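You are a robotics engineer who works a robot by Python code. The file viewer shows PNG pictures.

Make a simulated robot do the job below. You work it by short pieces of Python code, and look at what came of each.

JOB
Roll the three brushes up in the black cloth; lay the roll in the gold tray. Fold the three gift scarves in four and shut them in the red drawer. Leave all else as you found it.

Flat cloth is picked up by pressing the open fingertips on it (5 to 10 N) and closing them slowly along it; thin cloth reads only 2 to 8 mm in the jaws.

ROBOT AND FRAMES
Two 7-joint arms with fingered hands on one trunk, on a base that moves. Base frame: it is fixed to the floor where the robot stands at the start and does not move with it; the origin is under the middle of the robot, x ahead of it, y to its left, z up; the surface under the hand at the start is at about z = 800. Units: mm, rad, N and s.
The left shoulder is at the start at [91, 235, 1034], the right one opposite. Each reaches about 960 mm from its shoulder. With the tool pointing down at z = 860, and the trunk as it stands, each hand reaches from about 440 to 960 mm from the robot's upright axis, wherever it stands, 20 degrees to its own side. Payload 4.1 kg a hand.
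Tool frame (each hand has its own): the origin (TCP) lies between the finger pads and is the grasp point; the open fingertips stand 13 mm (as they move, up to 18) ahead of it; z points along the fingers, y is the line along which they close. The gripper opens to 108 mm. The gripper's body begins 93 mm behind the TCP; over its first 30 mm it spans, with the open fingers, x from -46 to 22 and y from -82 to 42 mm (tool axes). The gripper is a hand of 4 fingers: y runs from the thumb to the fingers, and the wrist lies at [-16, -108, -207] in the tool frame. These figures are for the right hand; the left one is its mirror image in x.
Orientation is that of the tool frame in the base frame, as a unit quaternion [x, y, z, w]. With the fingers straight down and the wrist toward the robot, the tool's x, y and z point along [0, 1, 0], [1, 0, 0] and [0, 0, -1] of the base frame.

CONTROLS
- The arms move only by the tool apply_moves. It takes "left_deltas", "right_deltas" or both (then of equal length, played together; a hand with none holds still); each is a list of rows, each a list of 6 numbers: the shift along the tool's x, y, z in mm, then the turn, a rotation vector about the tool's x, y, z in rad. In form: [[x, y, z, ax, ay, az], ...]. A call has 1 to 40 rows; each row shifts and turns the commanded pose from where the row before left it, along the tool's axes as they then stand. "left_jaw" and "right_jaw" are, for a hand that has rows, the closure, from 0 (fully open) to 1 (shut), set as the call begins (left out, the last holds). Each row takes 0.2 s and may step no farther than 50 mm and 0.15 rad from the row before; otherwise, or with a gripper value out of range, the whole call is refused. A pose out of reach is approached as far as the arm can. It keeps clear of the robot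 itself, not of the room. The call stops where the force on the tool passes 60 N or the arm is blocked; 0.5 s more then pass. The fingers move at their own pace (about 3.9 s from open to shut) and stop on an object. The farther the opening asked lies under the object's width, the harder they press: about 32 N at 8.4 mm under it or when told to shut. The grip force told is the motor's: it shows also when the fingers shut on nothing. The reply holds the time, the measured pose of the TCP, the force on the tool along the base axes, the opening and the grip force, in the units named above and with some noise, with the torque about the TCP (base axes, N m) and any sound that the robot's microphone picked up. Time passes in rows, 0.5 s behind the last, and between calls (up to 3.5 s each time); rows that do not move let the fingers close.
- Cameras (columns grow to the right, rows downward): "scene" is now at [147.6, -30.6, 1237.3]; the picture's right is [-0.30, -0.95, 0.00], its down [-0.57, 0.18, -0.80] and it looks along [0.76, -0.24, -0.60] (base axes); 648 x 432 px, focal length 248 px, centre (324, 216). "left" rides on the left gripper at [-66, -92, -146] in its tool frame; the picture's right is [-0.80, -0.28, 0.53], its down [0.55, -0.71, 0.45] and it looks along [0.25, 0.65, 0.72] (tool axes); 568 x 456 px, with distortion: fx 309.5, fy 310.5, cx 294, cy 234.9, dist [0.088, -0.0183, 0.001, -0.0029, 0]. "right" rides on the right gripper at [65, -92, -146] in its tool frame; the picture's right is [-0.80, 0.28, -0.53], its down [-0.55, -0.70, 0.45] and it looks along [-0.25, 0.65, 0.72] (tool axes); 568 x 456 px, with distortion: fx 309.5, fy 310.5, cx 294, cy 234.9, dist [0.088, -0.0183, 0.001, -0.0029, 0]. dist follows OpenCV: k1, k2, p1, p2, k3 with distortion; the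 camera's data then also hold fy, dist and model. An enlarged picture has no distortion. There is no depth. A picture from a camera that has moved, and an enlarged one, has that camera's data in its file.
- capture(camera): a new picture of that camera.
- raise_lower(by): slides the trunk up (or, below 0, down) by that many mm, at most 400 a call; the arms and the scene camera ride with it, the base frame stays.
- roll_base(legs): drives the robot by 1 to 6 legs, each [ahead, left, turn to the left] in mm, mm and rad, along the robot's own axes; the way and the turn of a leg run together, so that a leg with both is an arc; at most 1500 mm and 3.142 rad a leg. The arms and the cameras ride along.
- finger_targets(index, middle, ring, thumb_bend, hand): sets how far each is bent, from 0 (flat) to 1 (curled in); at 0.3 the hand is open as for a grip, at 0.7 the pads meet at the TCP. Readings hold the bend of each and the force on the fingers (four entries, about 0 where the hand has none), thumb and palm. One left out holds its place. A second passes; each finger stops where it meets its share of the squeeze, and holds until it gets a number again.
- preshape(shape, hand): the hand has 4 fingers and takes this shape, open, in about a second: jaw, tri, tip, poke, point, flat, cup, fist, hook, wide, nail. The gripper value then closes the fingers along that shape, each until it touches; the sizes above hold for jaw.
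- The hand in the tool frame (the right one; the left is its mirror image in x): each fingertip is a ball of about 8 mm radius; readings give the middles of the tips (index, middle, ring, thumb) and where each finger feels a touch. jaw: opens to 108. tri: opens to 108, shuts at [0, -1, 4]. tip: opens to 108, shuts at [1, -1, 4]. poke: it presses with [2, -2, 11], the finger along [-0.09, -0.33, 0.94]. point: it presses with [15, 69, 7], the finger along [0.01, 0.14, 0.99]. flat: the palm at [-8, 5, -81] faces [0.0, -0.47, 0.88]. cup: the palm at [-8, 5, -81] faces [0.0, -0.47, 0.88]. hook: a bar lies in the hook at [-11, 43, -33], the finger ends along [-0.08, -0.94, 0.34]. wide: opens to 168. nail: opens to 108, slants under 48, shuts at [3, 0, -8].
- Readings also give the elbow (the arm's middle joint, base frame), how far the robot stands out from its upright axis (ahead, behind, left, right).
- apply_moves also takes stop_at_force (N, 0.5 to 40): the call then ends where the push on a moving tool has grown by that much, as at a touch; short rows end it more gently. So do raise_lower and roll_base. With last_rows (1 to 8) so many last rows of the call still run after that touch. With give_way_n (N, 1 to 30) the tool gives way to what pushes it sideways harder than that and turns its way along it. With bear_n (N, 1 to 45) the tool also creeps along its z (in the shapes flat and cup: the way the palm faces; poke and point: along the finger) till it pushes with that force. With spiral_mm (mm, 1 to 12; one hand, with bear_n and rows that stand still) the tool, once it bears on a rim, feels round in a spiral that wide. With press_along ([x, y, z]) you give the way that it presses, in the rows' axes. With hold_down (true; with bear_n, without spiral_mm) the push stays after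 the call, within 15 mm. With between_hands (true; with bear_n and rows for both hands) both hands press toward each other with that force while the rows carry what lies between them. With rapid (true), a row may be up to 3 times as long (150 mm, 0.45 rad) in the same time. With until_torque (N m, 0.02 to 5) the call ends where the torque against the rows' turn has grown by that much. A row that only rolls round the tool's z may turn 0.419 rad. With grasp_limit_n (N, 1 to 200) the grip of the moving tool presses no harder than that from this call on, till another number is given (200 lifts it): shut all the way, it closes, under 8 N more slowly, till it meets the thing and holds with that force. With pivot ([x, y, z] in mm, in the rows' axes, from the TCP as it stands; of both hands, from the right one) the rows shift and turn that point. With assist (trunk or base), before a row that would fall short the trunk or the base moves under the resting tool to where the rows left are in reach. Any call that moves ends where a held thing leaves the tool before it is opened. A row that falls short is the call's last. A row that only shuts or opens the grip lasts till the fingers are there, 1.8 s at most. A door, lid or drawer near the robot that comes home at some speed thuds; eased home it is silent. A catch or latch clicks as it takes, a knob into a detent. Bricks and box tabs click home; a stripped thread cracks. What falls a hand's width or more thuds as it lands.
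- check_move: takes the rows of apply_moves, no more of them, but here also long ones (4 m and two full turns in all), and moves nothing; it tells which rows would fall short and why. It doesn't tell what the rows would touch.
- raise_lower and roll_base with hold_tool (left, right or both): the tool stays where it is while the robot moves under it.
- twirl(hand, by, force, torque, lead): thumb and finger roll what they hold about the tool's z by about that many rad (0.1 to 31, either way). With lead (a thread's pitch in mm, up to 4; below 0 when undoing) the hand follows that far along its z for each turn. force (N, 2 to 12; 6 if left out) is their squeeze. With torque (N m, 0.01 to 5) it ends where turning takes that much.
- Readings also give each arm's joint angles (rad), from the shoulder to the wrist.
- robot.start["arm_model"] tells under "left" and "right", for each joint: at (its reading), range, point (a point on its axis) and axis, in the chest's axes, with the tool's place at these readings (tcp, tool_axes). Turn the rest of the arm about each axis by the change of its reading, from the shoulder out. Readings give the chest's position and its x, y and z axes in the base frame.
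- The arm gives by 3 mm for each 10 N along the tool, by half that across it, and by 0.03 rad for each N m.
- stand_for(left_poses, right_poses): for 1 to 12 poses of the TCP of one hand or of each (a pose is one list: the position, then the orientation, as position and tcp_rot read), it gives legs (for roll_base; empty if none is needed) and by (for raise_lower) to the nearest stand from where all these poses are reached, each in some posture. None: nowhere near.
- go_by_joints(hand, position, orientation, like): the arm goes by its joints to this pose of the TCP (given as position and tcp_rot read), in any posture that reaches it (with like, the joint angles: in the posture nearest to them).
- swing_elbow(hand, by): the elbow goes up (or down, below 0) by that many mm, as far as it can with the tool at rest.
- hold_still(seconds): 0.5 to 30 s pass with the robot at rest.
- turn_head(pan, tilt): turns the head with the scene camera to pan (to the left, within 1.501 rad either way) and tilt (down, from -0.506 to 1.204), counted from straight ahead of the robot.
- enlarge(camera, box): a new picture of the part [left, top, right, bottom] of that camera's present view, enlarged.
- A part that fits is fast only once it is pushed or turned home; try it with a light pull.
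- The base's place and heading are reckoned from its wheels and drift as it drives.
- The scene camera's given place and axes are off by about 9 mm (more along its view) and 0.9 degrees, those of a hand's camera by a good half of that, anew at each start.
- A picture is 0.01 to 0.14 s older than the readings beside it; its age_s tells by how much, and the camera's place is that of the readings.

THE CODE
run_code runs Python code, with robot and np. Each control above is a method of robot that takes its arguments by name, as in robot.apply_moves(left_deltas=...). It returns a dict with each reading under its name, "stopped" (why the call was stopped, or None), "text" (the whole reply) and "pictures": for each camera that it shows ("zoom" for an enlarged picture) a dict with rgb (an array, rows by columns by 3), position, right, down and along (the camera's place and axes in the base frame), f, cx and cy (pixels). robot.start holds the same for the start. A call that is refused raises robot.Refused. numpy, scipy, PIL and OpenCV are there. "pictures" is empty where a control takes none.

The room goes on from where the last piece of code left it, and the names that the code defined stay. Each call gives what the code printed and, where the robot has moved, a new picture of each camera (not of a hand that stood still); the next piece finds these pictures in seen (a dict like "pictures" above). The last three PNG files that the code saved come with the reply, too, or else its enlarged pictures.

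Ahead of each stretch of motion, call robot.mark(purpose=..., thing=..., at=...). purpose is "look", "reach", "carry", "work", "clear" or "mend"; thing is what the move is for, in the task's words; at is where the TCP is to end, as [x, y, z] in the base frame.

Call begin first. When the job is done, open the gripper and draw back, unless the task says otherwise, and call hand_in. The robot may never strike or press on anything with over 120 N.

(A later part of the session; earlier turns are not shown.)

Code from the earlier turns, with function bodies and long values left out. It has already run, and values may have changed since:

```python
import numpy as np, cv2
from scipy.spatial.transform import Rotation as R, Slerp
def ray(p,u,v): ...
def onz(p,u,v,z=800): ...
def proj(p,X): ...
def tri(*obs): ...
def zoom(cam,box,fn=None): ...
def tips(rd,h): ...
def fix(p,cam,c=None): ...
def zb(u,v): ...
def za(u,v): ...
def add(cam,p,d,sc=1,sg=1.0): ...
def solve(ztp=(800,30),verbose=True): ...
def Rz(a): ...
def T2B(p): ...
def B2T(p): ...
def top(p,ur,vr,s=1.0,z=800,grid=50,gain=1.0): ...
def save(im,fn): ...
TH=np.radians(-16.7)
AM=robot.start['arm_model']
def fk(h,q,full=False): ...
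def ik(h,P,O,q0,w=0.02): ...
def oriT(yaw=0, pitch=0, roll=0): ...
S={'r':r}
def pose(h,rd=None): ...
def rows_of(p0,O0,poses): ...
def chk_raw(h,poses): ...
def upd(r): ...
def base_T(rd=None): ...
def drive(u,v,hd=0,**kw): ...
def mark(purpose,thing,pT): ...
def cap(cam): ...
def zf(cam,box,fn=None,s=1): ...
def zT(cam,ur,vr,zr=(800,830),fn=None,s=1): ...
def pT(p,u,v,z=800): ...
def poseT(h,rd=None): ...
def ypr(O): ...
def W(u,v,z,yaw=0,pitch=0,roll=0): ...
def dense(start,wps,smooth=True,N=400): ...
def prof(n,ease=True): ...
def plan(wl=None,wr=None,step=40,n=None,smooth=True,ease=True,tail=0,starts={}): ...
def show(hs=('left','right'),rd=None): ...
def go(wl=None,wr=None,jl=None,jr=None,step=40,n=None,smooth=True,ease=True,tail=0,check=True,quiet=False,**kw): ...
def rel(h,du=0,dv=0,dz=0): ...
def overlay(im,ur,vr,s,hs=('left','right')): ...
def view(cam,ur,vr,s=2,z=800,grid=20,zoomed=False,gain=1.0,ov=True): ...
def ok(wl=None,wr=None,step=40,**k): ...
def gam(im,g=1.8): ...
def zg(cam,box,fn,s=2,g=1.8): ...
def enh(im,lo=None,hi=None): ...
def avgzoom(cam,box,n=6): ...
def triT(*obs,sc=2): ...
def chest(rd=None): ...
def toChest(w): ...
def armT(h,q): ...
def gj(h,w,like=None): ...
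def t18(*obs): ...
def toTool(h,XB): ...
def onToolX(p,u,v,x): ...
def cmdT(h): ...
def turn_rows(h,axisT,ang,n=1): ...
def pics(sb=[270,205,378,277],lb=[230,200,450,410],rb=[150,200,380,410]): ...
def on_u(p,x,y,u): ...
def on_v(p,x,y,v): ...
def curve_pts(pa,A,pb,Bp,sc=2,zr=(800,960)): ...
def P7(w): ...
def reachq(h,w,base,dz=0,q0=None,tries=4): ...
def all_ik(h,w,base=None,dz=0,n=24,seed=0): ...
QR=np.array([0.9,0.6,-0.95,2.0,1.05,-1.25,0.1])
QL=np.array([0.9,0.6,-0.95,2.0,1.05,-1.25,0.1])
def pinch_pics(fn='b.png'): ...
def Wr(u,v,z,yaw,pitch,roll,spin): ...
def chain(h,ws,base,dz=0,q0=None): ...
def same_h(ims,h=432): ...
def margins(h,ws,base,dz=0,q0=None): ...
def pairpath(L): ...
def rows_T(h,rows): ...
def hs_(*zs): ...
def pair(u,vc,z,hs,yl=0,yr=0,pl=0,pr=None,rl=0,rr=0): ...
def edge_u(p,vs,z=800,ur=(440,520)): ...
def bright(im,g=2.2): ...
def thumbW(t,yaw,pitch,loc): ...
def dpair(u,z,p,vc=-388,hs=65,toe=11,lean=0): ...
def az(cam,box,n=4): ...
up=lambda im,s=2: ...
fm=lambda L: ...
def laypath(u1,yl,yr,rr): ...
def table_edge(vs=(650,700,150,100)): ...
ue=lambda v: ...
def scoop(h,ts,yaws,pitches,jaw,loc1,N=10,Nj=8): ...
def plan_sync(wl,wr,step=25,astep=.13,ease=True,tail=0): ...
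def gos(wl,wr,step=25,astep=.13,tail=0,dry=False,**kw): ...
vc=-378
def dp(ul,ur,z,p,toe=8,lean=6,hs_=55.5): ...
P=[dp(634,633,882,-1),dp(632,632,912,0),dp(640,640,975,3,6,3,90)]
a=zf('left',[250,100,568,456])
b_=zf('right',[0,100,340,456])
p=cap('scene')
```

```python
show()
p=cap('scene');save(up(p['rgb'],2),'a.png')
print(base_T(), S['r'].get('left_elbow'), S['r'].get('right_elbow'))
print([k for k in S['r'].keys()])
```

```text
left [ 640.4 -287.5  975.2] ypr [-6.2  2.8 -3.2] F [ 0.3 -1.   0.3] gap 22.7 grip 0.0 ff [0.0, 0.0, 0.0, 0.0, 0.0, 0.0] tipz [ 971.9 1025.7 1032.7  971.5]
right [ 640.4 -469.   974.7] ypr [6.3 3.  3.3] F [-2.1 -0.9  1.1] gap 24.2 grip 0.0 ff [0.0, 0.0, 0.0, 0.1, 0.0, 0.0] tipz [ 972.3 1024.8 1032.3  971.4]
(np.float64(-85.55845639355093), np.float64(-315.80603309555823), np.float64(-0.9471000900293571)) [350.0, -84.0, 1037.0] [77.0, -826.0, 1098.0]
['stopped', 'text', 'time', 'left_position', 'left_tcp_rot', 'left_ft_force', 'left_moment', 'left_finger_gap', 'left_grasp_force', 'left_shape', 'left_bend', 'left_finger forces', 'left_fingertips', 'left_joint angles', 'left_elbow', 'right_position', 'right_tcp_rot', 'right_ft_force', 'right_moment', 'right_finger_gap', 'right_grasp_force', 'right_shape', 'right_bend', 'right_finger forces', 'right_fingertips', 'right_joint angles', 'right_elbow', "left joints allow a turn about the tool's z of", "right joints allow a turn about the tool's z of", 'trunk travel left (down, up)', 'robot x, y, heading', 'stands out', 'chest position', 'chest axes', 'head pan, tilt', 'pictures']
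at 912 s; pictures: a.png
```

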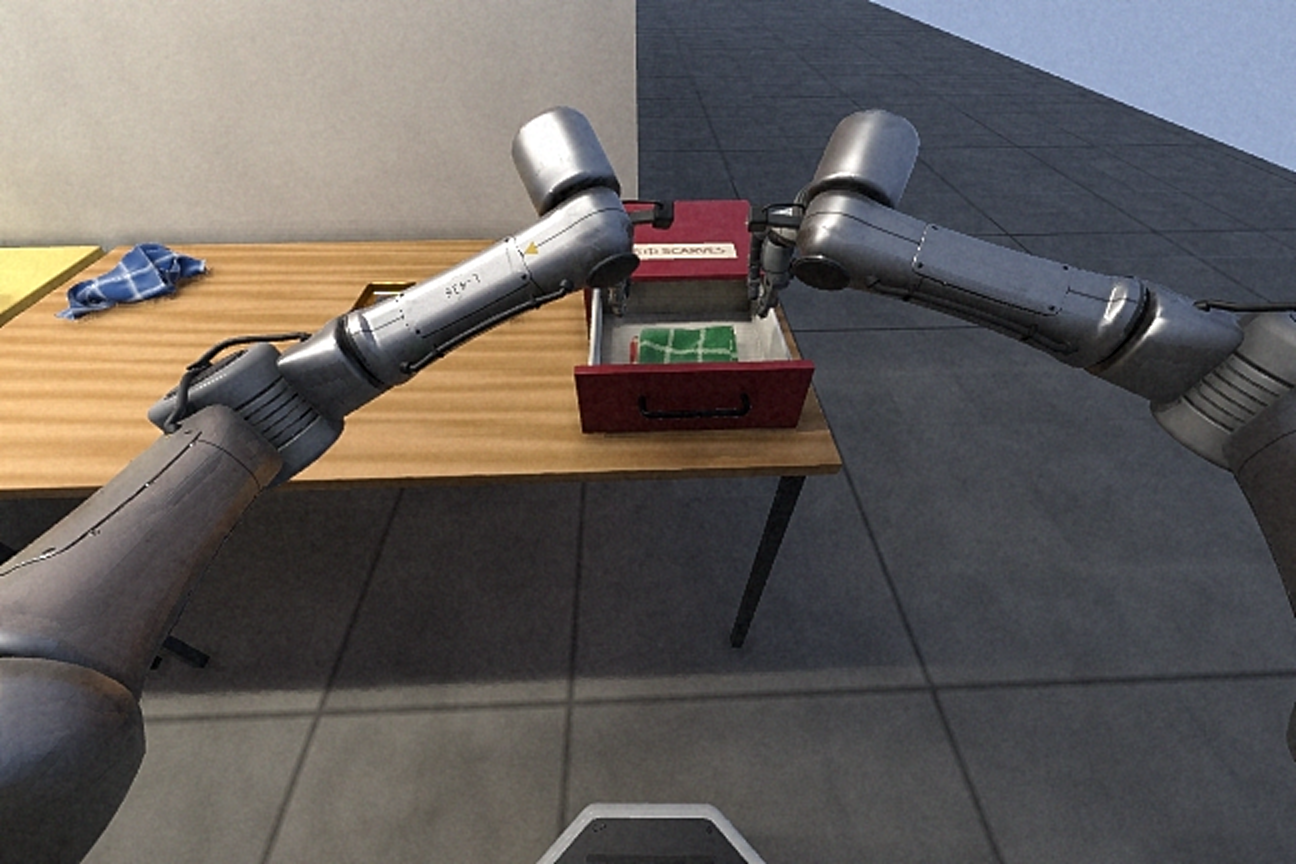

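```python
print(S['r']['stands out'], S['r']['trunk travel left (down, up)'])
mark('reach','blue scarf',(855,690,975))
r=drive(130,650,0);print(r['stopped']);show()
print(table_edge((600,700,400,300)))
z=zT('scene',(840,1175),(540,840),(800,860));save(up(z['rgb'],2),'a.png')
```

```text
[780.0, 290.0, 420.0, 520.0] [-647.0, 293.0]
base [141.5 685.3  -0.5]
None
left [867.2 721.  975.5] ypr [-5.5  2.8 -3.3] F [ 0.9 -0.6  0.9] gap 22.7 grip 0.2 ff [0.0, 0.0, 0.1, 0.0, 0.1, 0.0] tipz [ 972.2 1026.  1033.   971.9]
right [868.9 539.8 974.6] ypr [6.9 3.1 3.3] F [-0.4 -1.2  0.5] gap 24.2 grip 0.0 ff [0.0, 0.0, 0.1, 0.0, 0.0, 0.0] tipz [ 972.2 1024.7 1032.2  971.3]
[(600, 472.0), (700, 469.0), (400, 477.0), (300, 480.0)]
at 917 s; pictures: scene, right, left, a.png
```

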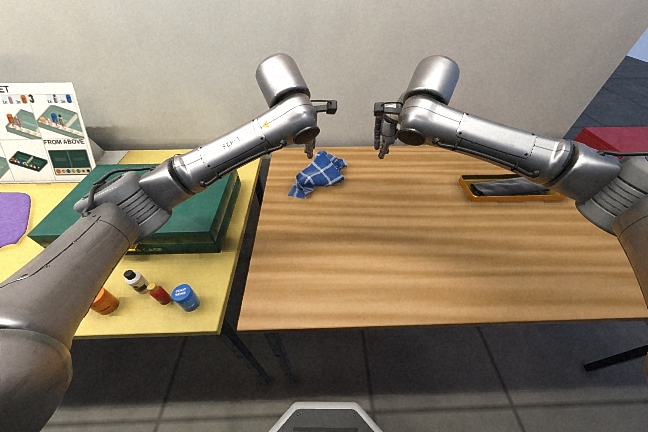

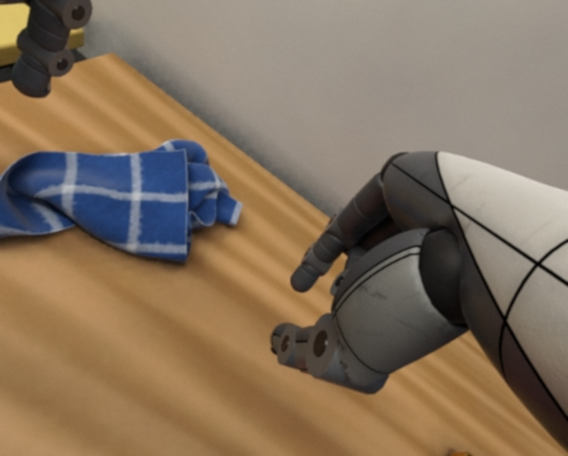

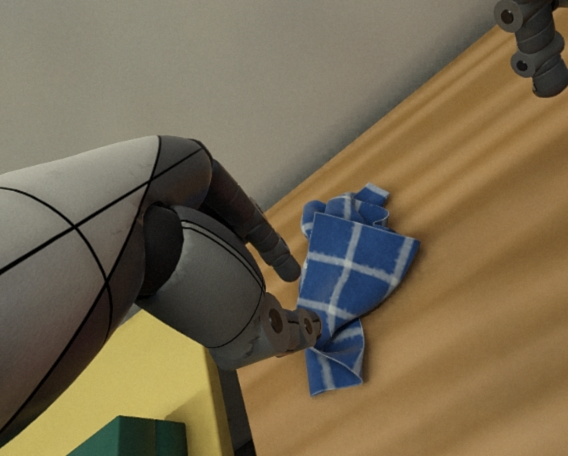

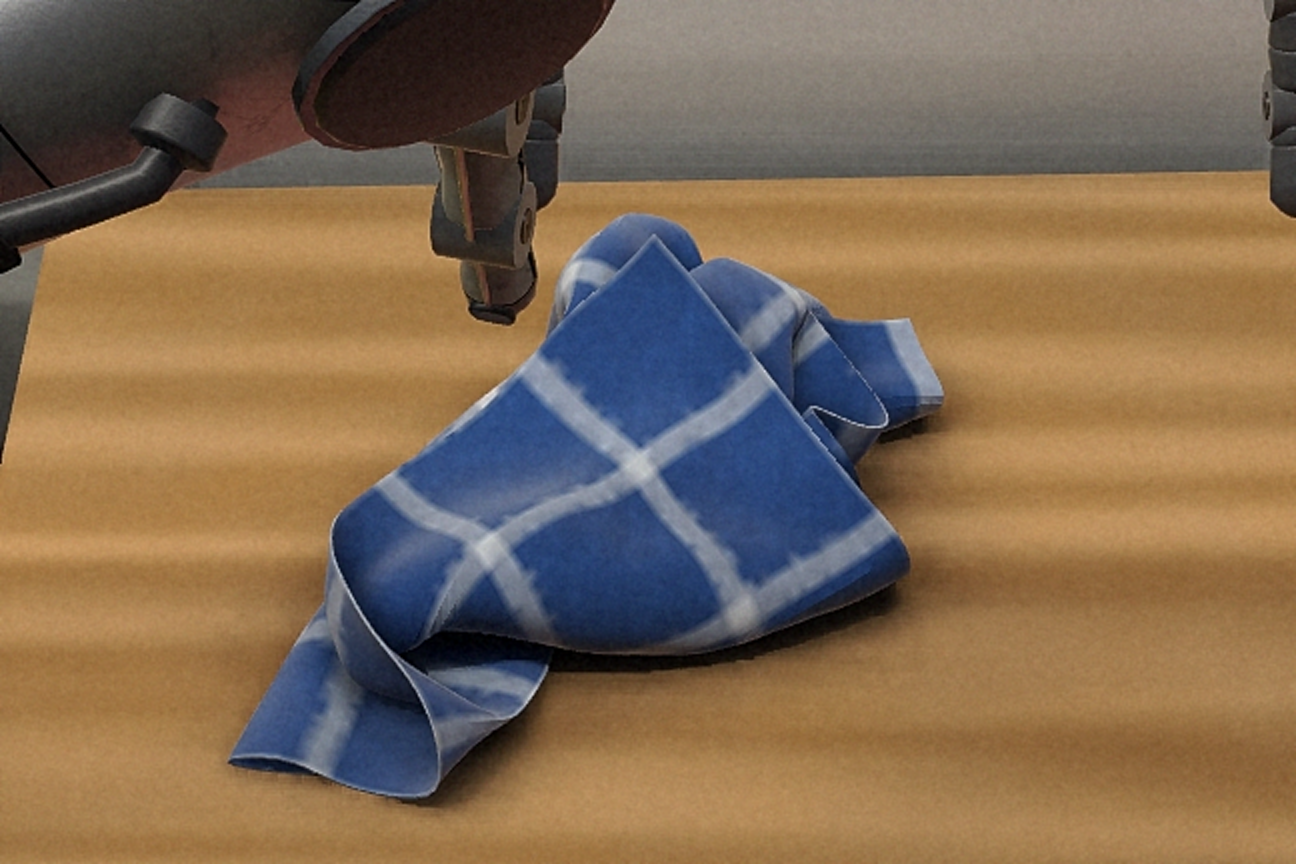

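```python
zs=az('scene',[275,140,365,205],4)
zl=az('left',[265,170,455,410],4)
zr=az('right',[0,120,260,290],4)
save(up(bright(zs['rgb'],1.4),2),'a.png');save(up(bright(zl['rgb'],1.6),2),'b.png');save(up(bright(zr['rgb'],1.3),2),'c.png')
print(zs['rgb'].shape,zl['rgb'].shape,zr['rgb'].shape)
```

```text
(432, 648, 3) (453, 568, 3) (453, 568, 3)
at 917 s; pictures: a.png, b.png, c.png
```

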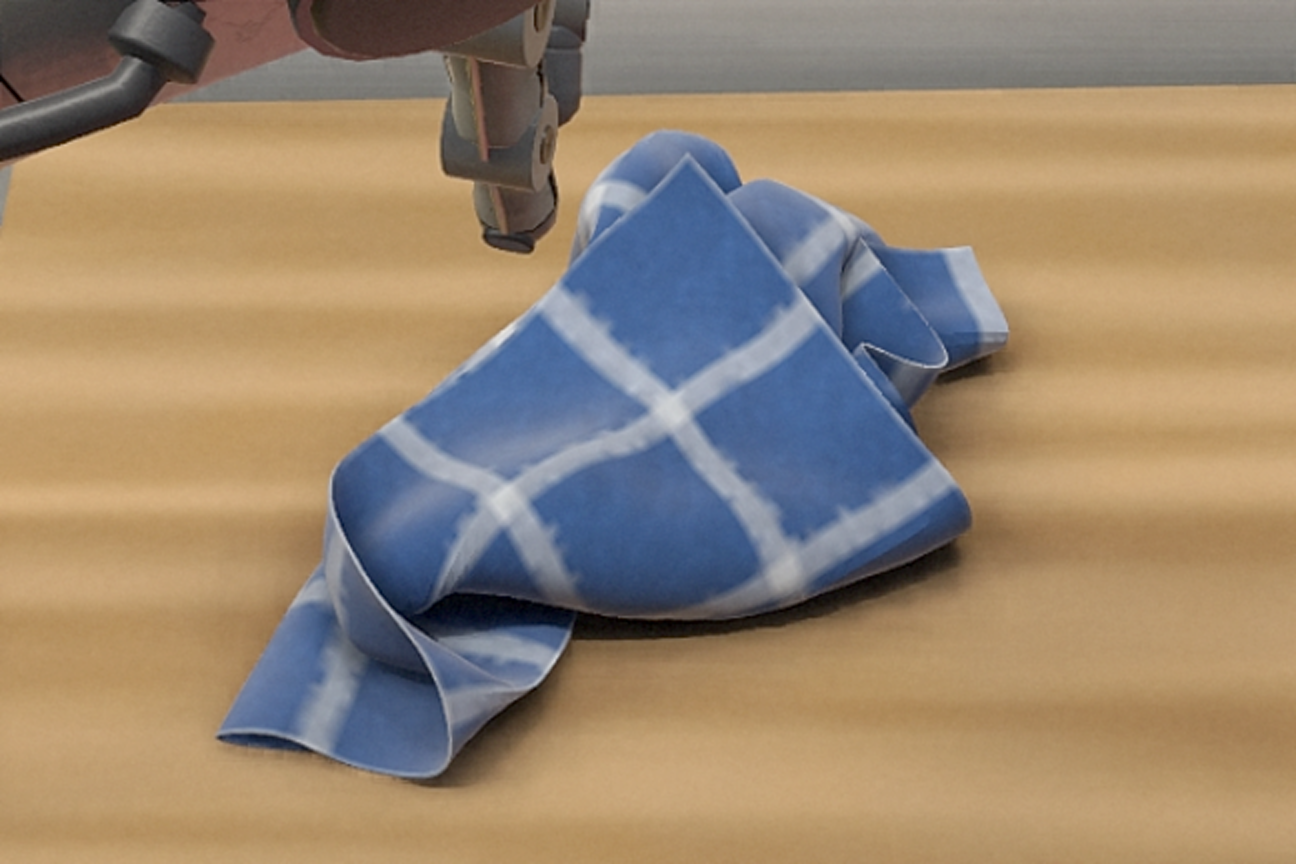

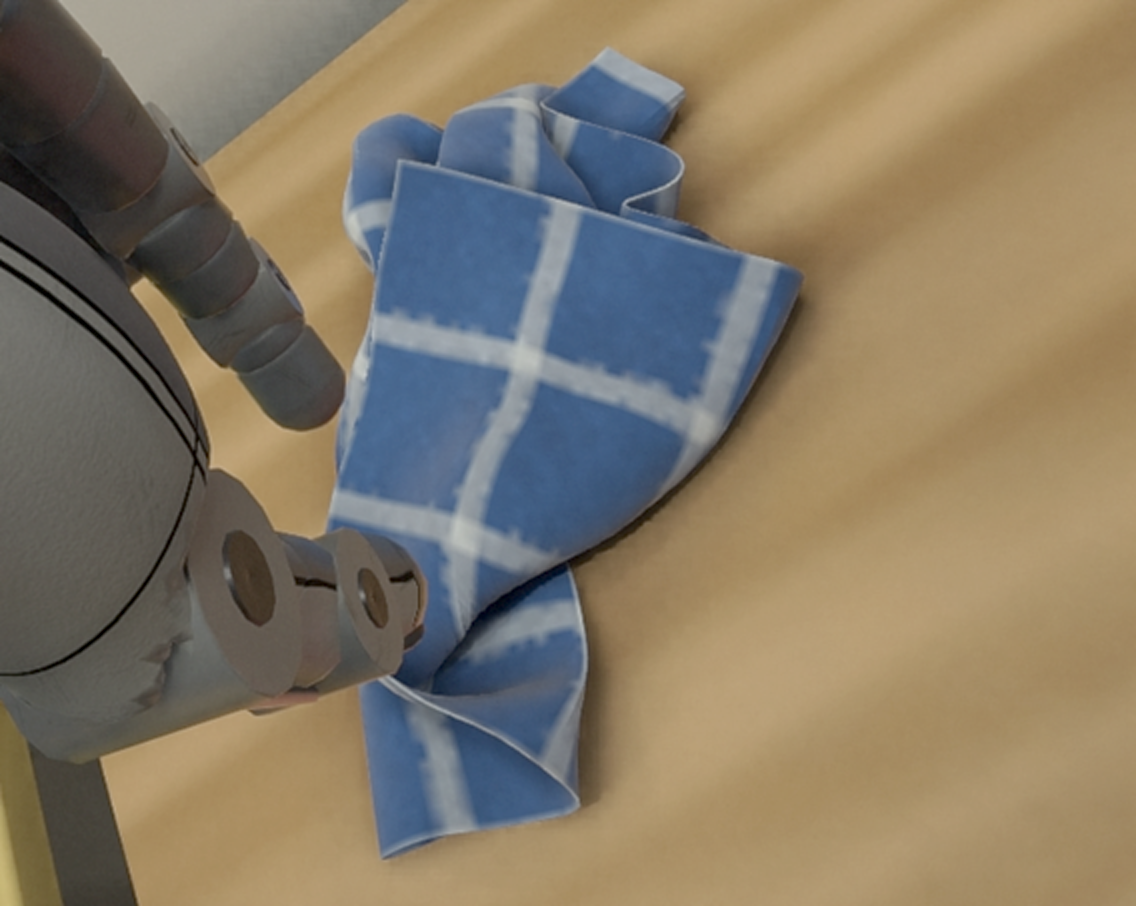

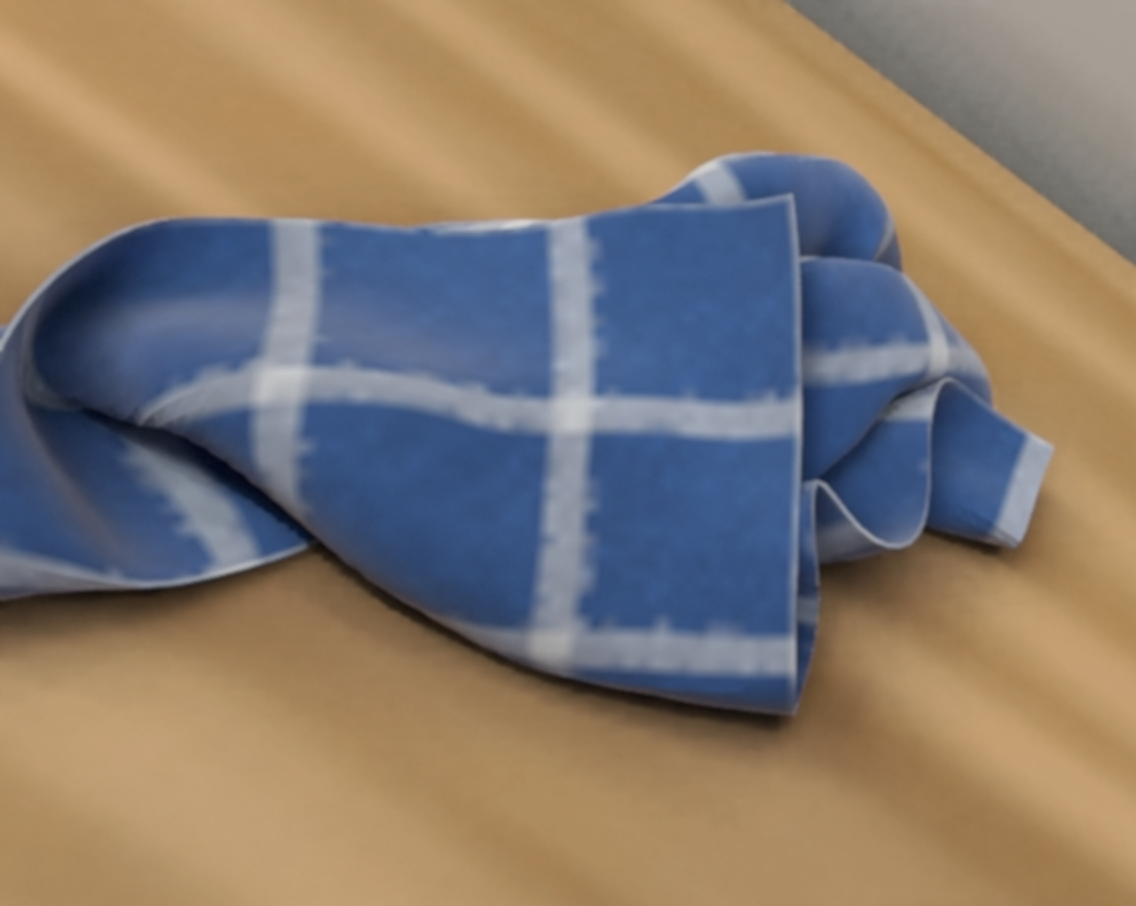

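```python
P={'A':((688,155),(400,162),(792,196)),
'X1':((668,410),(528,360),(572,412)),
'e1s1':((552,292),(374,328),(568,218)),
'e2s1':((810,305),(567,205),(797,418)),
'e2s2':((945,470),(763,260),(795,655)),
'X2':((503,502),(464,535),(282,382)),
'C':((970,247),(608,48),(1052,446)),
'C2':((1007,335),(685,92),(1017,543)),
'zig':((865,345),(624,207),(820,483)),
'zig2':((945,362),(682,168),(908,545)),
'peak':((860,240),(543,103),(943,380)),
'fold':((970,520),(802,278),(795,712)),
}
for k,(a,b,c) in P.items():
    print(k,triT((zs,*a),(zl,*b),(zr,*c)),triT((zl,*b),(zr,*c))[0])
print('B',triT((zs,220,737),(zl,385,858)),triT((zs,440,777),(zl,580,805)))
print(pT(zs,110,50),pT(zs,324,47),pT(zs,600,43))
```

```text
A (array([1013.1,  690.3,  877.6]), [1.0, 0.7, 1.6]) [1010.6  689.8  880.6]
X1 (array([956.2, 694.8, 840.9]), [0.8, 1.3, 1.4]) [951.7 693.2 847.9]
e1s1 (array([987.6, 725. , 854.3]), [1.2, 0.7, 1.8]) [985.7 724.4 857.3]
e2s1 (array([983.6, 659.4, 852.3]), [0.4, 0.4, 0.6]) [982.  659.2 854.5]
e2s2 (array([947.2, 626.3, 828.5]), [0.5, 0.5, 1.0]) [945.3 626.5 831.9]
X2 (array([923.8, 735.1, 837.8]), [0.8, 1.1, 1.5]) [919.8 732.3 845.7]
C (array([1053.4,  614. ,  822.9]), [1.2, 0.4, 1.5]) [1049.5  614.6  827.4]
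C2 (array([1025.1,  604.9,  813.9]), [0.9, 0.4, 1.3]) [1021.5  605.6  818.6]
zig (array([977.6, 646.4, 844.7]), [1.1, 0.6, 1.4]) [976.3 646.8 846.8]
zig2 (array([988.7, 624.5, 830.7]), [0.6, 1.3, 1.4]) [989.  624.8 830.4]
peak (array([1034. ,  644.7,  838.7]), [1.3, 1.1, 1.3]) [1028.2  644.6  845.5]
fold (array([943.5, 619.6, 815.4]), [0.4, 0.3, 0.6]) [942.5 619.8 817.4]
B (array([878.3, 802.9, 801.4]), [0.3, 0.3]) (array([863. , 748.7, 802.2]), [0.7, 0.7])
[1164.168  830.688  800.   ] [1166.873  702.071  800.   ] [1170.526  535.358  800.   ]
at 917 s; pictures: none, as the robot has not moved
```

```python
print('dome1 stripe',triT((zs,610,195),(zl,365,213),(zr,715,180)))
print('dome1 top',triT((zs,670,131),(zl,402,115),(zr,830,160)))
print('dome2 cross',triT((zs,838,218),(zl,522,103),(zr,940,355)))
print('dome2 left',triT((zs,765,181),(zl,458,115),(zr,880,262)))
print('dome2 stripe at flap',triT((zs,795,270),(zl,523,180),(zr,810,367)))
def q(w): return [float(x) for x in T2B(w[0])]+[float(x) for x in R.from_matrix(Rz(TH)@w[1]).as_quat()]
for pl,pr in [(0,0),(-10,-5),(5,8)]:
    s=robot.stand_for(left_poses=[q(W(998,690,864,-10,pl))],right_poses=[q(W(1035,620,818,30,pr))])
    print(pl,pr,s['text'][:300])
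print(ok(wl=[W(998,690,864,-10,0)]));print(ok(wl=[W(998,690,864,0,5)]))
print(ok(wr=[W(1035,560,818,30,0)]))
p=cap('scene')
for z in (0,200,300,400): print(z,pT(p,290,403,z),pT(p,357,402,z),pT(p,270,430,z),pT(p,378,430,z))
print('leg',pT(p,268,384,0),pT(p,292,382,0))
save(up(bright(zf('scene',[180,300,440,432])['rgb'],1.8),2),'a.png')
```

```text
dome1 stripe (array([1017.3,  709.6,  863.6]), [1.2, 1.5, 1.3])
dome1 top (array([1026.5,  689.2,  878.9]), [6.3, 7.6, 4.0])
dome2 cross (array([1036.8,  649.9,  842.7]), [0.5, 0.7, 0.6])
dome2 left (array([1029.6,  670. ,  861.3]), [2.6, 2.0, 2.8])
dome2 stripe at flap (array([996.3, 664.4, 855.3]), [2.1, 1.5, 1.4])
0 0 legs: [[225.0, -150.0, 0.0]]
by: 0.0
-10 -5 legs: [[225.0, -150.0, 0.0]]
by: 0.0
5 8 legs: [[225.0, -150.0, 0.0]]
by: 0.0
(True, 'every row is in reach')
(True, 'every row is in reach')
(False, 'right hand would fall short: row 9 (row 9: the arm is stretched; short by 3.0 mm and 0.0 rad; the last pose is in reach with the trunk moved by -50.0 mm; with assist the robot looks for a place from w')
0 [429.337 836.596   0.   ] [431.672 546.234   0.   ] [341.046 910.367   0.   ] [339.318 469.178   0.   ]
200 [408.046 814.545 200.   ] [410.032 567.606 200.   ] [332.958 877.285 200.   ] [331.489 502.073 200.   ]
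300 [397.401 803.52  300.   ] [399.212 578.291 300.   ] [328.914 860.744 300.   ] [327.574 518.521 300.   ]
400 [386.755 792.495 400.   ] [388.392 588.977 400.   ] [324.871 844.203 400.   ] [323.659 534.968 400.   ]
leg [498.708 942.205   0.   ] [505.889 834.381   0.   ]
at 917 s; pictures: scene, a.png
```

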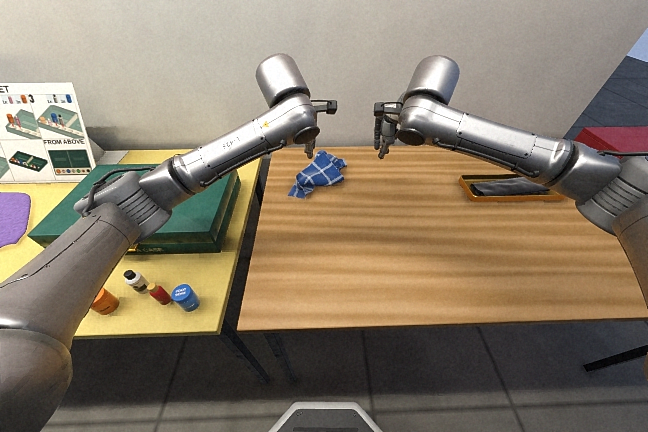

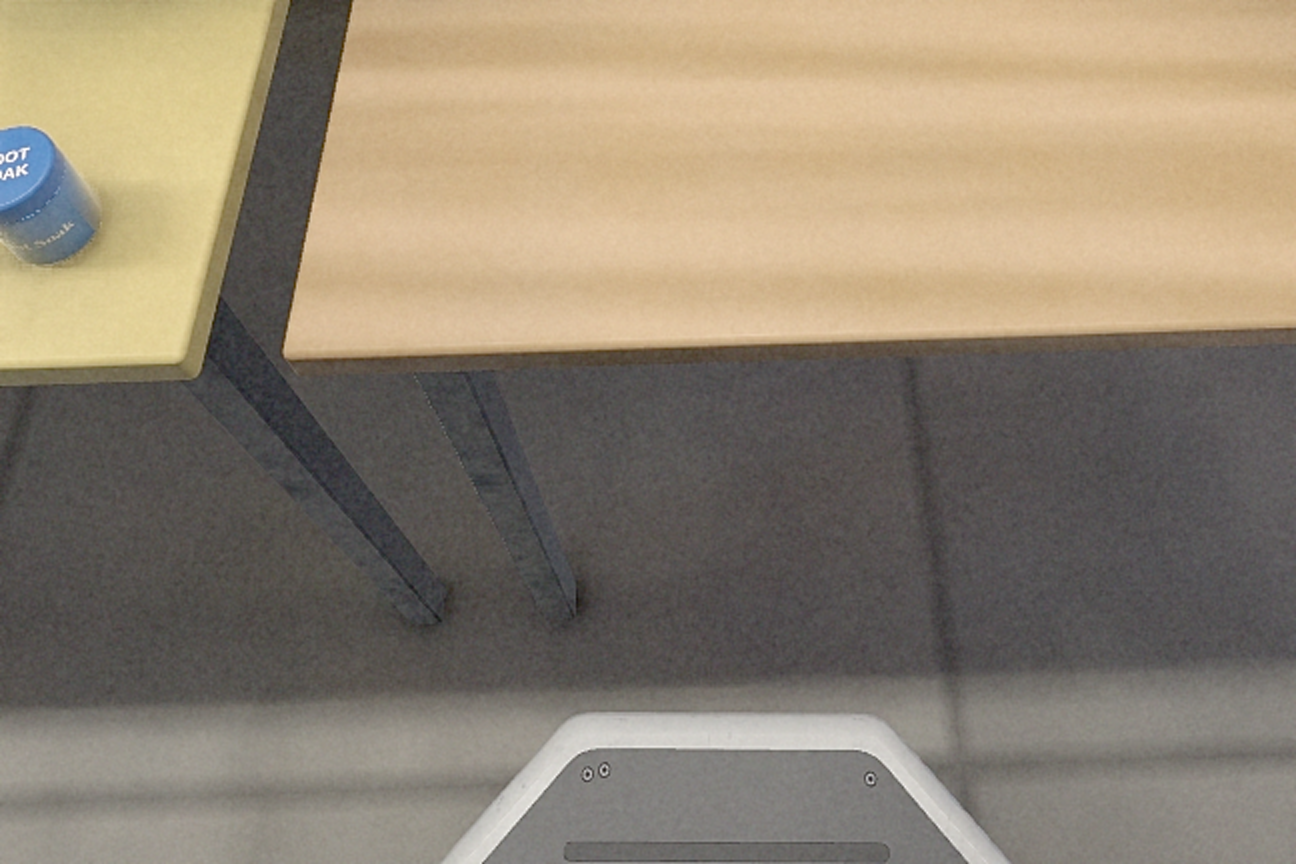

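```python
print(QR,QL)
print(S['r']['chest position'],S['r']['left_joint angles'],S['r']['right_joint angles'])
for w in [W(1005,690,877,0,-15),W(1005,690,877,0,-8),W(1005,690,877,0,0)]:
    print(robot.stand_for(left_poses=[q(w)])['text'][:200], ok(wl=[w]))
for w in [W(1040,622,818,25,-8),W(1040,622,818,25,0),W(1040,622,818,25,10)]:
    print(robot.stand_for(right_poses=[q(w)])['text'][:200])
```

```text
[ 0.9   0.6  -0.95  2.    1.05 -1.25  0.1 ] [ 0.9   0.6  -0.95  2.    1.05 -1.25  0.1 ]
[336.5, 613.8, 1139.9] [1.129, 0.543, -0.84, 1.765, 0.667, -1.573, 1.094] [1.171, 0.873, -0.993, 1.862, 0.864, -1.318, 1.098]
legs: [[150.0, -150.0, 0.0]]
by: 0.0 (False, 'left hand would fall short: row 7, 8 (row 7: the arm is stretched; short by 10.0 mm and 0.017 rad; no clear posture reaches the last pose from here; it does with the base 100.0 mm ahead and 0.0 to the')
legs: [[75.0, -75.0, 0.0], [0.0, 0.0, -0.262]]
by: 0.0 (True, 'every row is in reach')
legs: [[75.0, 0.0, 0.0], [0.0, 0.0, -0.262]]
by: 0.0 (True, 'every row is in reach')
legs: [[75.0, 0.0, 0.0], [0.0, 0.0, 0.524]]
by: 0.0
legs: [[225.0, -150.0, 0.0]]
by: 0.0
legs: [[75.0, 0.0, 0.0], [0.0, 0.0, 0.262]]
by: 0.0
at 917 s; pictures: scene
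```

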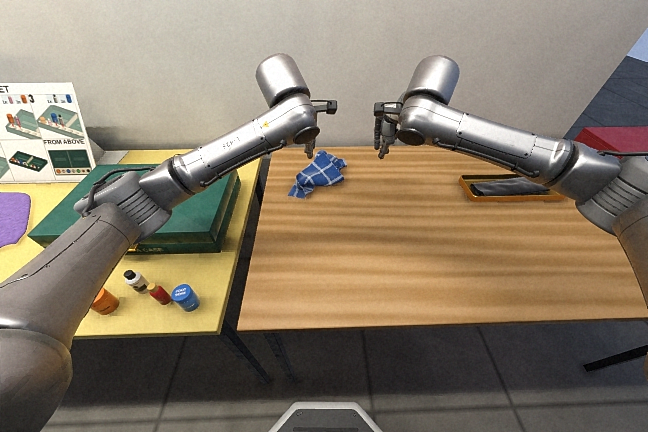

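```python
for base,dz in [((141,685),0),((141,685),-80),((200,660),0),((200,660),-80),((215,640),0)]:
    print(base,dz)
    for h,ws in (('left',[W(1005,690,877,0,-8),W(1005,690,877,0,-18)]),('right',[W(1040,622,818,25,0),W(1040,622,818,25,-10)])):
        for w in ws:
            qq,e,m=reachq(h,w,base,dz);print('  ',h,np.round(ypr(w[1])),round(e,1),round(m.min(),2),m.argmin()+1,np.round(qq,2))
print(AM['left']['range'])
```

```text
(141, 685) 0
   left [ 0. -8.  0.] 0.0 0.41 4 [ 1.48  0.1  -1.14  0.44  1.05 -1.09  0.7 ]
   left [  0. -18.   0.] 22.9 0.33 4 [ 1.57  0.1  -1.54  0.37  1.57 -1.07  0.64]
   right [25. -0.  0.] 7.2 0.33 4 [ 1.42  0.17 -1.38  0.37  1.57 -0.7   0.02]
   right [ 25. -10.  -0.] 29.9 0.33 4 [ 1.45  0.16 -1.42  0.37  1.57 -0.81  0.06]
(141, 685) -80
   left [ 0. -8.  0.] 0.0 0.52 4 [ 1.57  0.18 -1.14  0.56  1.11 -1.21  0.73]
   left [  0. -18.   0.] 21.5 0.33 4 [ 1.67  0.13 -1.47  0.37  1.57 -1.18  0.61]
   right [25. -0.  0.] 0.0 0.37 4 [ 1.49  0.21 -1.16  0.41  1.41 -0.88  0.03]
   right [ 25. -10.  -0.] 23.5 0.33 4 [ 1.55  0.19 -1.35  0.37  1.58 -0.94  0.04]
(200, 660) 0
   left [ 0. -8.  0.] 0.0 0.62 6 [ 1.22  0.34 -0.94  1.14  0.75 -1.39  0.94]
   left [  0. -18.   0.] 0.0 0.57 6 [ 1.32  0.25 -0.9   0.87  0.91 -1.44  0.78]
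   right [25. -0.  0.] 0.0 0.81 2 [ 1.27  0.41 -1.25  1.02  1.05 -0.84  0.54]
   right [ 25. -10.  -0.] 0.0 0.65 4 [ 1.41  0.26 -1.35  0.68  1.39 -0.94  0.29]
(200, 660) -80
   left [ 0. -8.  0.] 0.0 0.52 6 [ 1.34  0.39 -0.93  1.18  0.85 -1.48  0.94]
   left [  0. -18.   0.] 0.0 0.47 6 [ 1.43  0.3  -0.91  0.9   1.   -1.53  0.79]
   right [25. -0.  0.] 0.0 0.89 2 [ 1.39  0.49 -1.27  1.12  1.15 -0.93  0.57]
   right [ 25. -10.  -0.] 0.0 0.72 2 [ 1.44  0.32 -1.13  0.8   1.25 -1.13  0.32]
(215, 640) 0
   left [ 0. -8.  0.] 0.0 0.57 6 [ 1.18  0.4  -0.92  1.26  0.74 -1.43  0.96]
   left [  0. -18.   0.] 0.0 0.51 6 [ 1.26  0.33 -0.89  1.04  0.89 -1.49  0.83]
   right [25. -0.  0.] 0.0 0.79 2 [ 1.24  0.39 -1.19  1.08  0.95 -0.9   0.59]
   right [ 25. -10.  -0.] 0.0 0.69 2 [ 1.38  0.29 -1.32  0.82  1.29 -0.97  0.41]
[[-1.15192, 2.96706], [-0.40143, 2.56563], [-2.56563, 2.56563], [0.03491, 2.51327], [-2.86234, 2.86234], [-2.00713, 2.00713], [-3.00197, 3.00197]]
at 917 s; pictures: none, as the robot has not moved
```

```python
mark('reach','blue scarf, top corner',(1000,690,878))
r=drive(198,672,0)
r=go(wl=[W(996,691,915,0,-15)],wr=[W(1000,520,930,12,0)],jl=.56,jr=.56,step=25,grasp_limit_n=25)
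print(np.round(B2T(tips(r,'left')),1),r['left_fingertips'])
zs=az('scene',[285,150,375,215],2)
zl=az('left',[190,150,450,440],4)
zr=az('right',[0,60,330,330],4)
save(up(bright(zs['rgb'],1.4),2),'a.png');save(up(bright(zl['rgb'],1.6),2),'b.png');save(up(bright(zr['rgb'],1.3),2),'c.png')
```

```text
base [195.4 670.4  -0.1]
left [996.8 690.7 914.4] ypr [ -0.2 -15.2   0.2] F [ 0.3 -1.7 -0.3] gap 47.1 grip 0.1 ff [0.0, 0.0, 0.0, 0.1, 0.1, 0.0] tipz [902.4 965.1 974.2 919.7]
right [1000.5  519.5  928.9] ypr [11.8 -0.3 -0. ] F [-2.9 -2.4  1.9] gap 46.9 grip 0.1 ff [0.1, 0.1, 0.0, 0.0, 0.1, 0.0] tipz [924.8 979.9 988.6 925.7]
[[1025.6  690.4  902.4]
 [1006.4  700.   965.1]
 [1004.5  716.9  974.2]
 [ 965.5  694.   919.7]] [[-0.2, 31.0, 4.0], [9.6, -4.0, -51.4], [26.5, -8.2, -59.6], [3.2, -31.6, 3.1]]
at 920 s; pictures: scene, right, left, a.png, b.png, c.png
```

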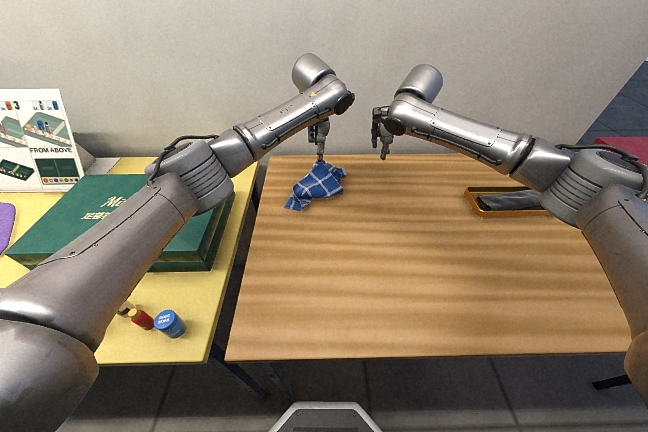

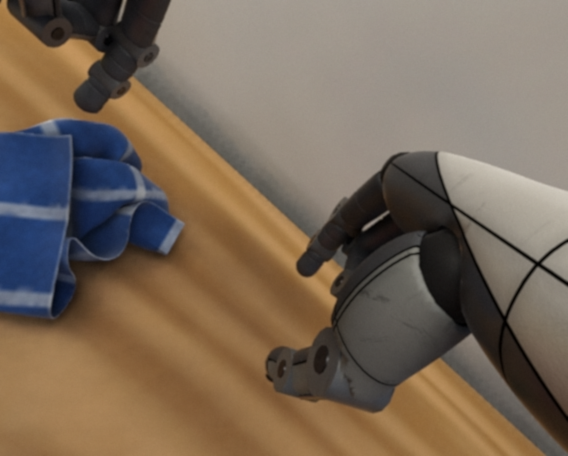

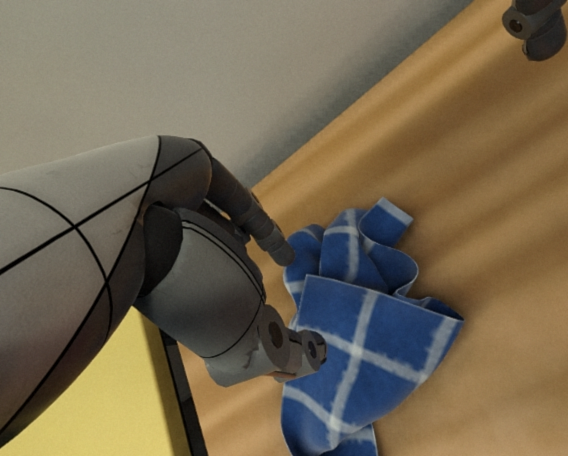

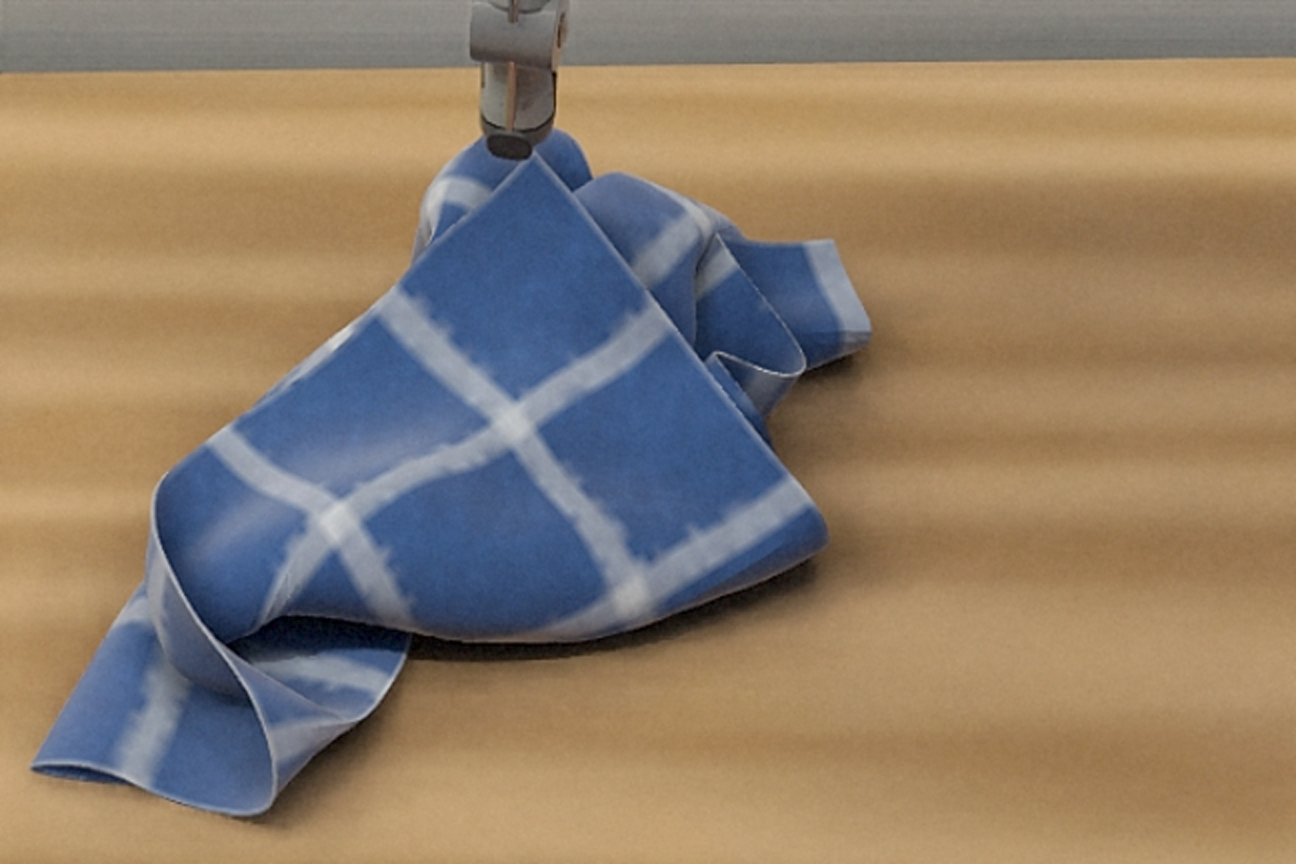

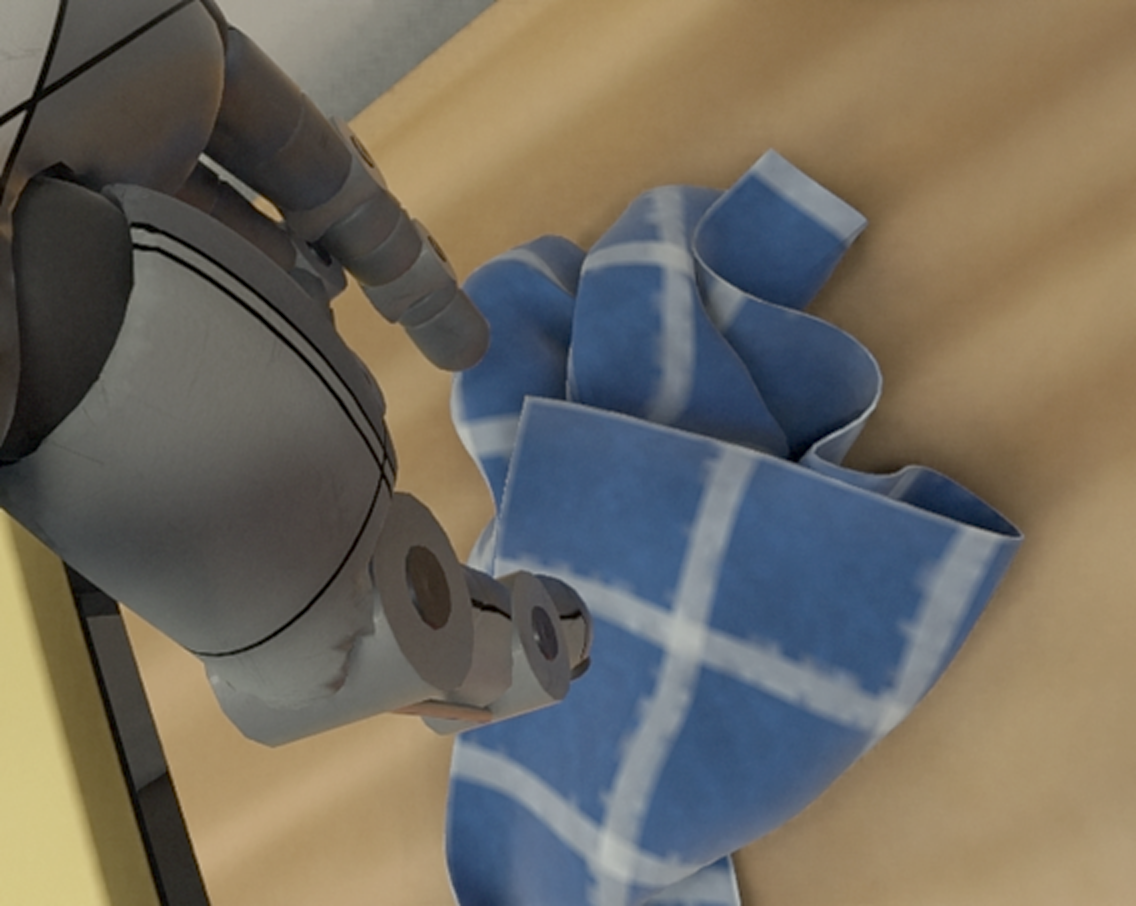

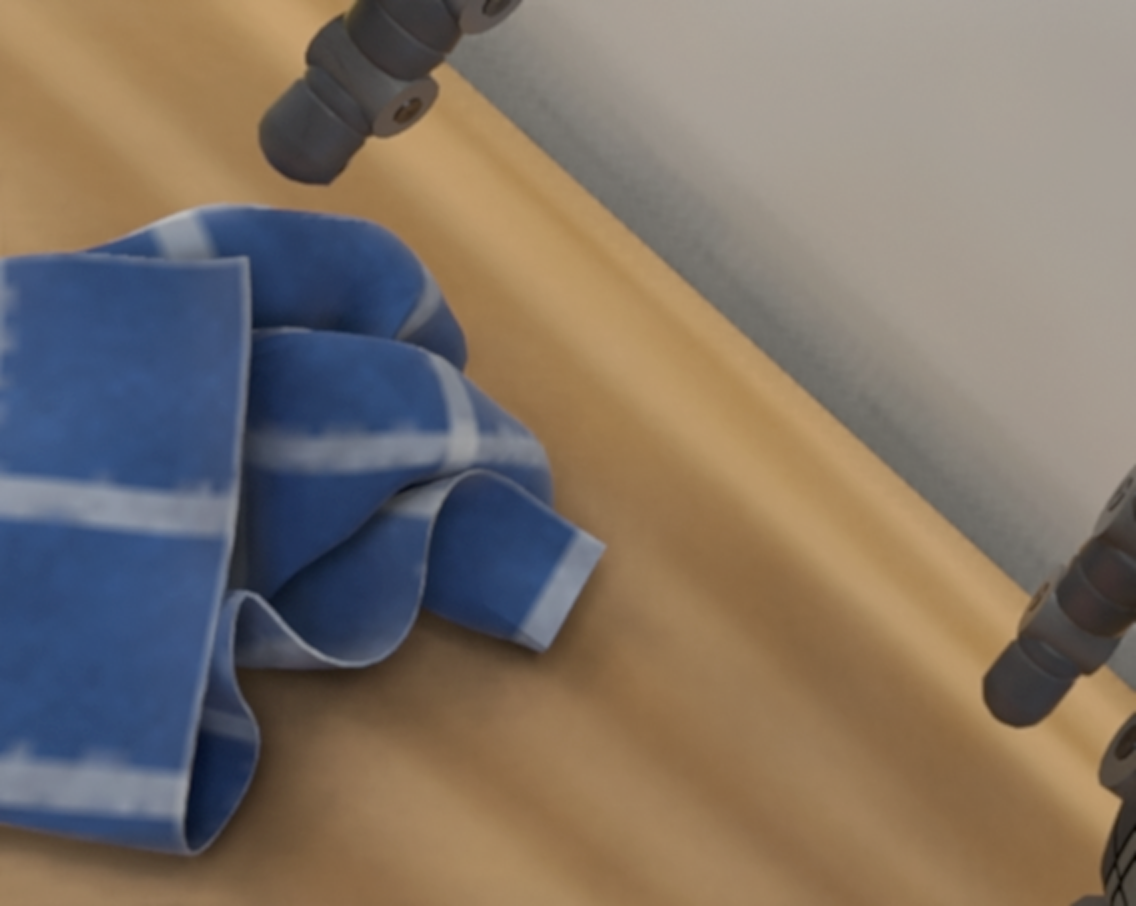

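```python
P={'A':((533,153),(527,397),(248,258)),
'X1':((513,422),(688,638),None),
'e2s1':((657,302),(738,450),(232,515)),
'C':((833,240),(771,150),(605,545)),
'C2':((871,332),(867,222),(545,650)),
'dome2 cross':((698,212),(672,255),(462,450)),
'dome1 stripe2 low':(None,(572,288),(405,335)),
'dome1 stripe2 top':(None,(515,255),(430,280)),
'dome1 stripe':((440,190),(470,435),(178,225)),
'idx':(None,(452,335),(305,143)),
'peak':((720,237),(696,240),(478,472)),
'zig2':((803,368),(880,385),(365,665)),
}
for k,obs in P.items():
    o=[(z,*a) for z,a in zip((zs,zl,zr),obs) if a]
    print(k,triT(*o), triT(*o[-2:]) if len(o)==3 else '')
```

```text
A (array([1015.4,  691.2,  876. ]), [0.8, 0.9, 1.6]) (array([1012.2,  687.9,  883.8]), [0.0, 0.0])
X1 (array([957.6, 694.7, 838.9]), [0.6, 0.6]) 
e2s1 (array([985.7, 660.1, 852.8]), [1.0, 0.7, 0.3]) (array([985.3, 659.4, 853.7]), [0.2, 0.2])
C (array([1055.2,  614.3,  821.7]), [0.9, 0.5, 1.3]) (array([1052.2,  614.2,  828.1]), [0.2, 0.2])
C2 (array([1026. ,  605.2,  813.8]), [0.4, 0.2, 0.6]) (array([1024.9,  605.3,  817.1]), [0.0, 0.0])
dome2 cross (array([1036.9,  649.8,  842.6]), [0.2, 0.4, 0.4]) (array([1036.7,  649.6,  842.8]), [0.4, 0.4])
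dome1 stripe2 low (array([1037.4,  672. ,  861. ]), [0.3, 0.3]) 
dome1 stripe2 top (array([1053.3,  680.6,  861.1]), [0.1, 0.1]) 
dome1 stripe (array([1020.2,  713.7,  860.8]), [0.4, 1.1, 0.7]) (array([1018. ,  710.8,  865.9]), [0.5, 0.5])
idx (array([1022.6,  688. ,  909.1]), [0.1, 0.1]) 
peak (array([1039.7,  644.4,  834. ]), [0.9, 1.5, 1.8]) (array([1036. ,  643. ,  842.6]), [1.1, 1.1])
zig2 (array([986.1, 625.5, 833.5]), [0.5, 1.0, 1.1]) (array([985.7, 625.5, 835.6]), [1.0, 1.0])
at 920 s; pictures: none, as the robot has not moved
```

```python
r=go(wl=[W(1003,690,890,0,-15),W(1002,690,883,0,-15)],step=14,quiet=True)
print(np.round(B2T(tips(r,'left')),1)[[0,3]])
r=go(wl=[W(994,690,877,0,-15),W(986,690,871,0,-14)],jl=1,n=7,tail=4,grasp_limit_n=25)
zl=az('left',[190,150,450,440],2)
zr=az('right',[0,60,260,290],2)
save(up(bright(zl['rgb'],1.6),2),'b.png');save(up(bright(zr['rgb'],1.3),2),'c.png')
```

```text
[[1030.8  689.8  871.2]
 [ 970.5  692.9  888.1]]
left [986.1 690.3 871.4] ypr [ -0.  -14.3   0. ] F [ 0.7 -0.9  0.6] gap 0.0 grip 25.0 ff [0.0, 0.1, 0.1, 0.0, 0.1, 0.1] tipz [866.3 922.2 931.2 868.4]
at 924 s; pictures: scene, left, b.png, c.png
```

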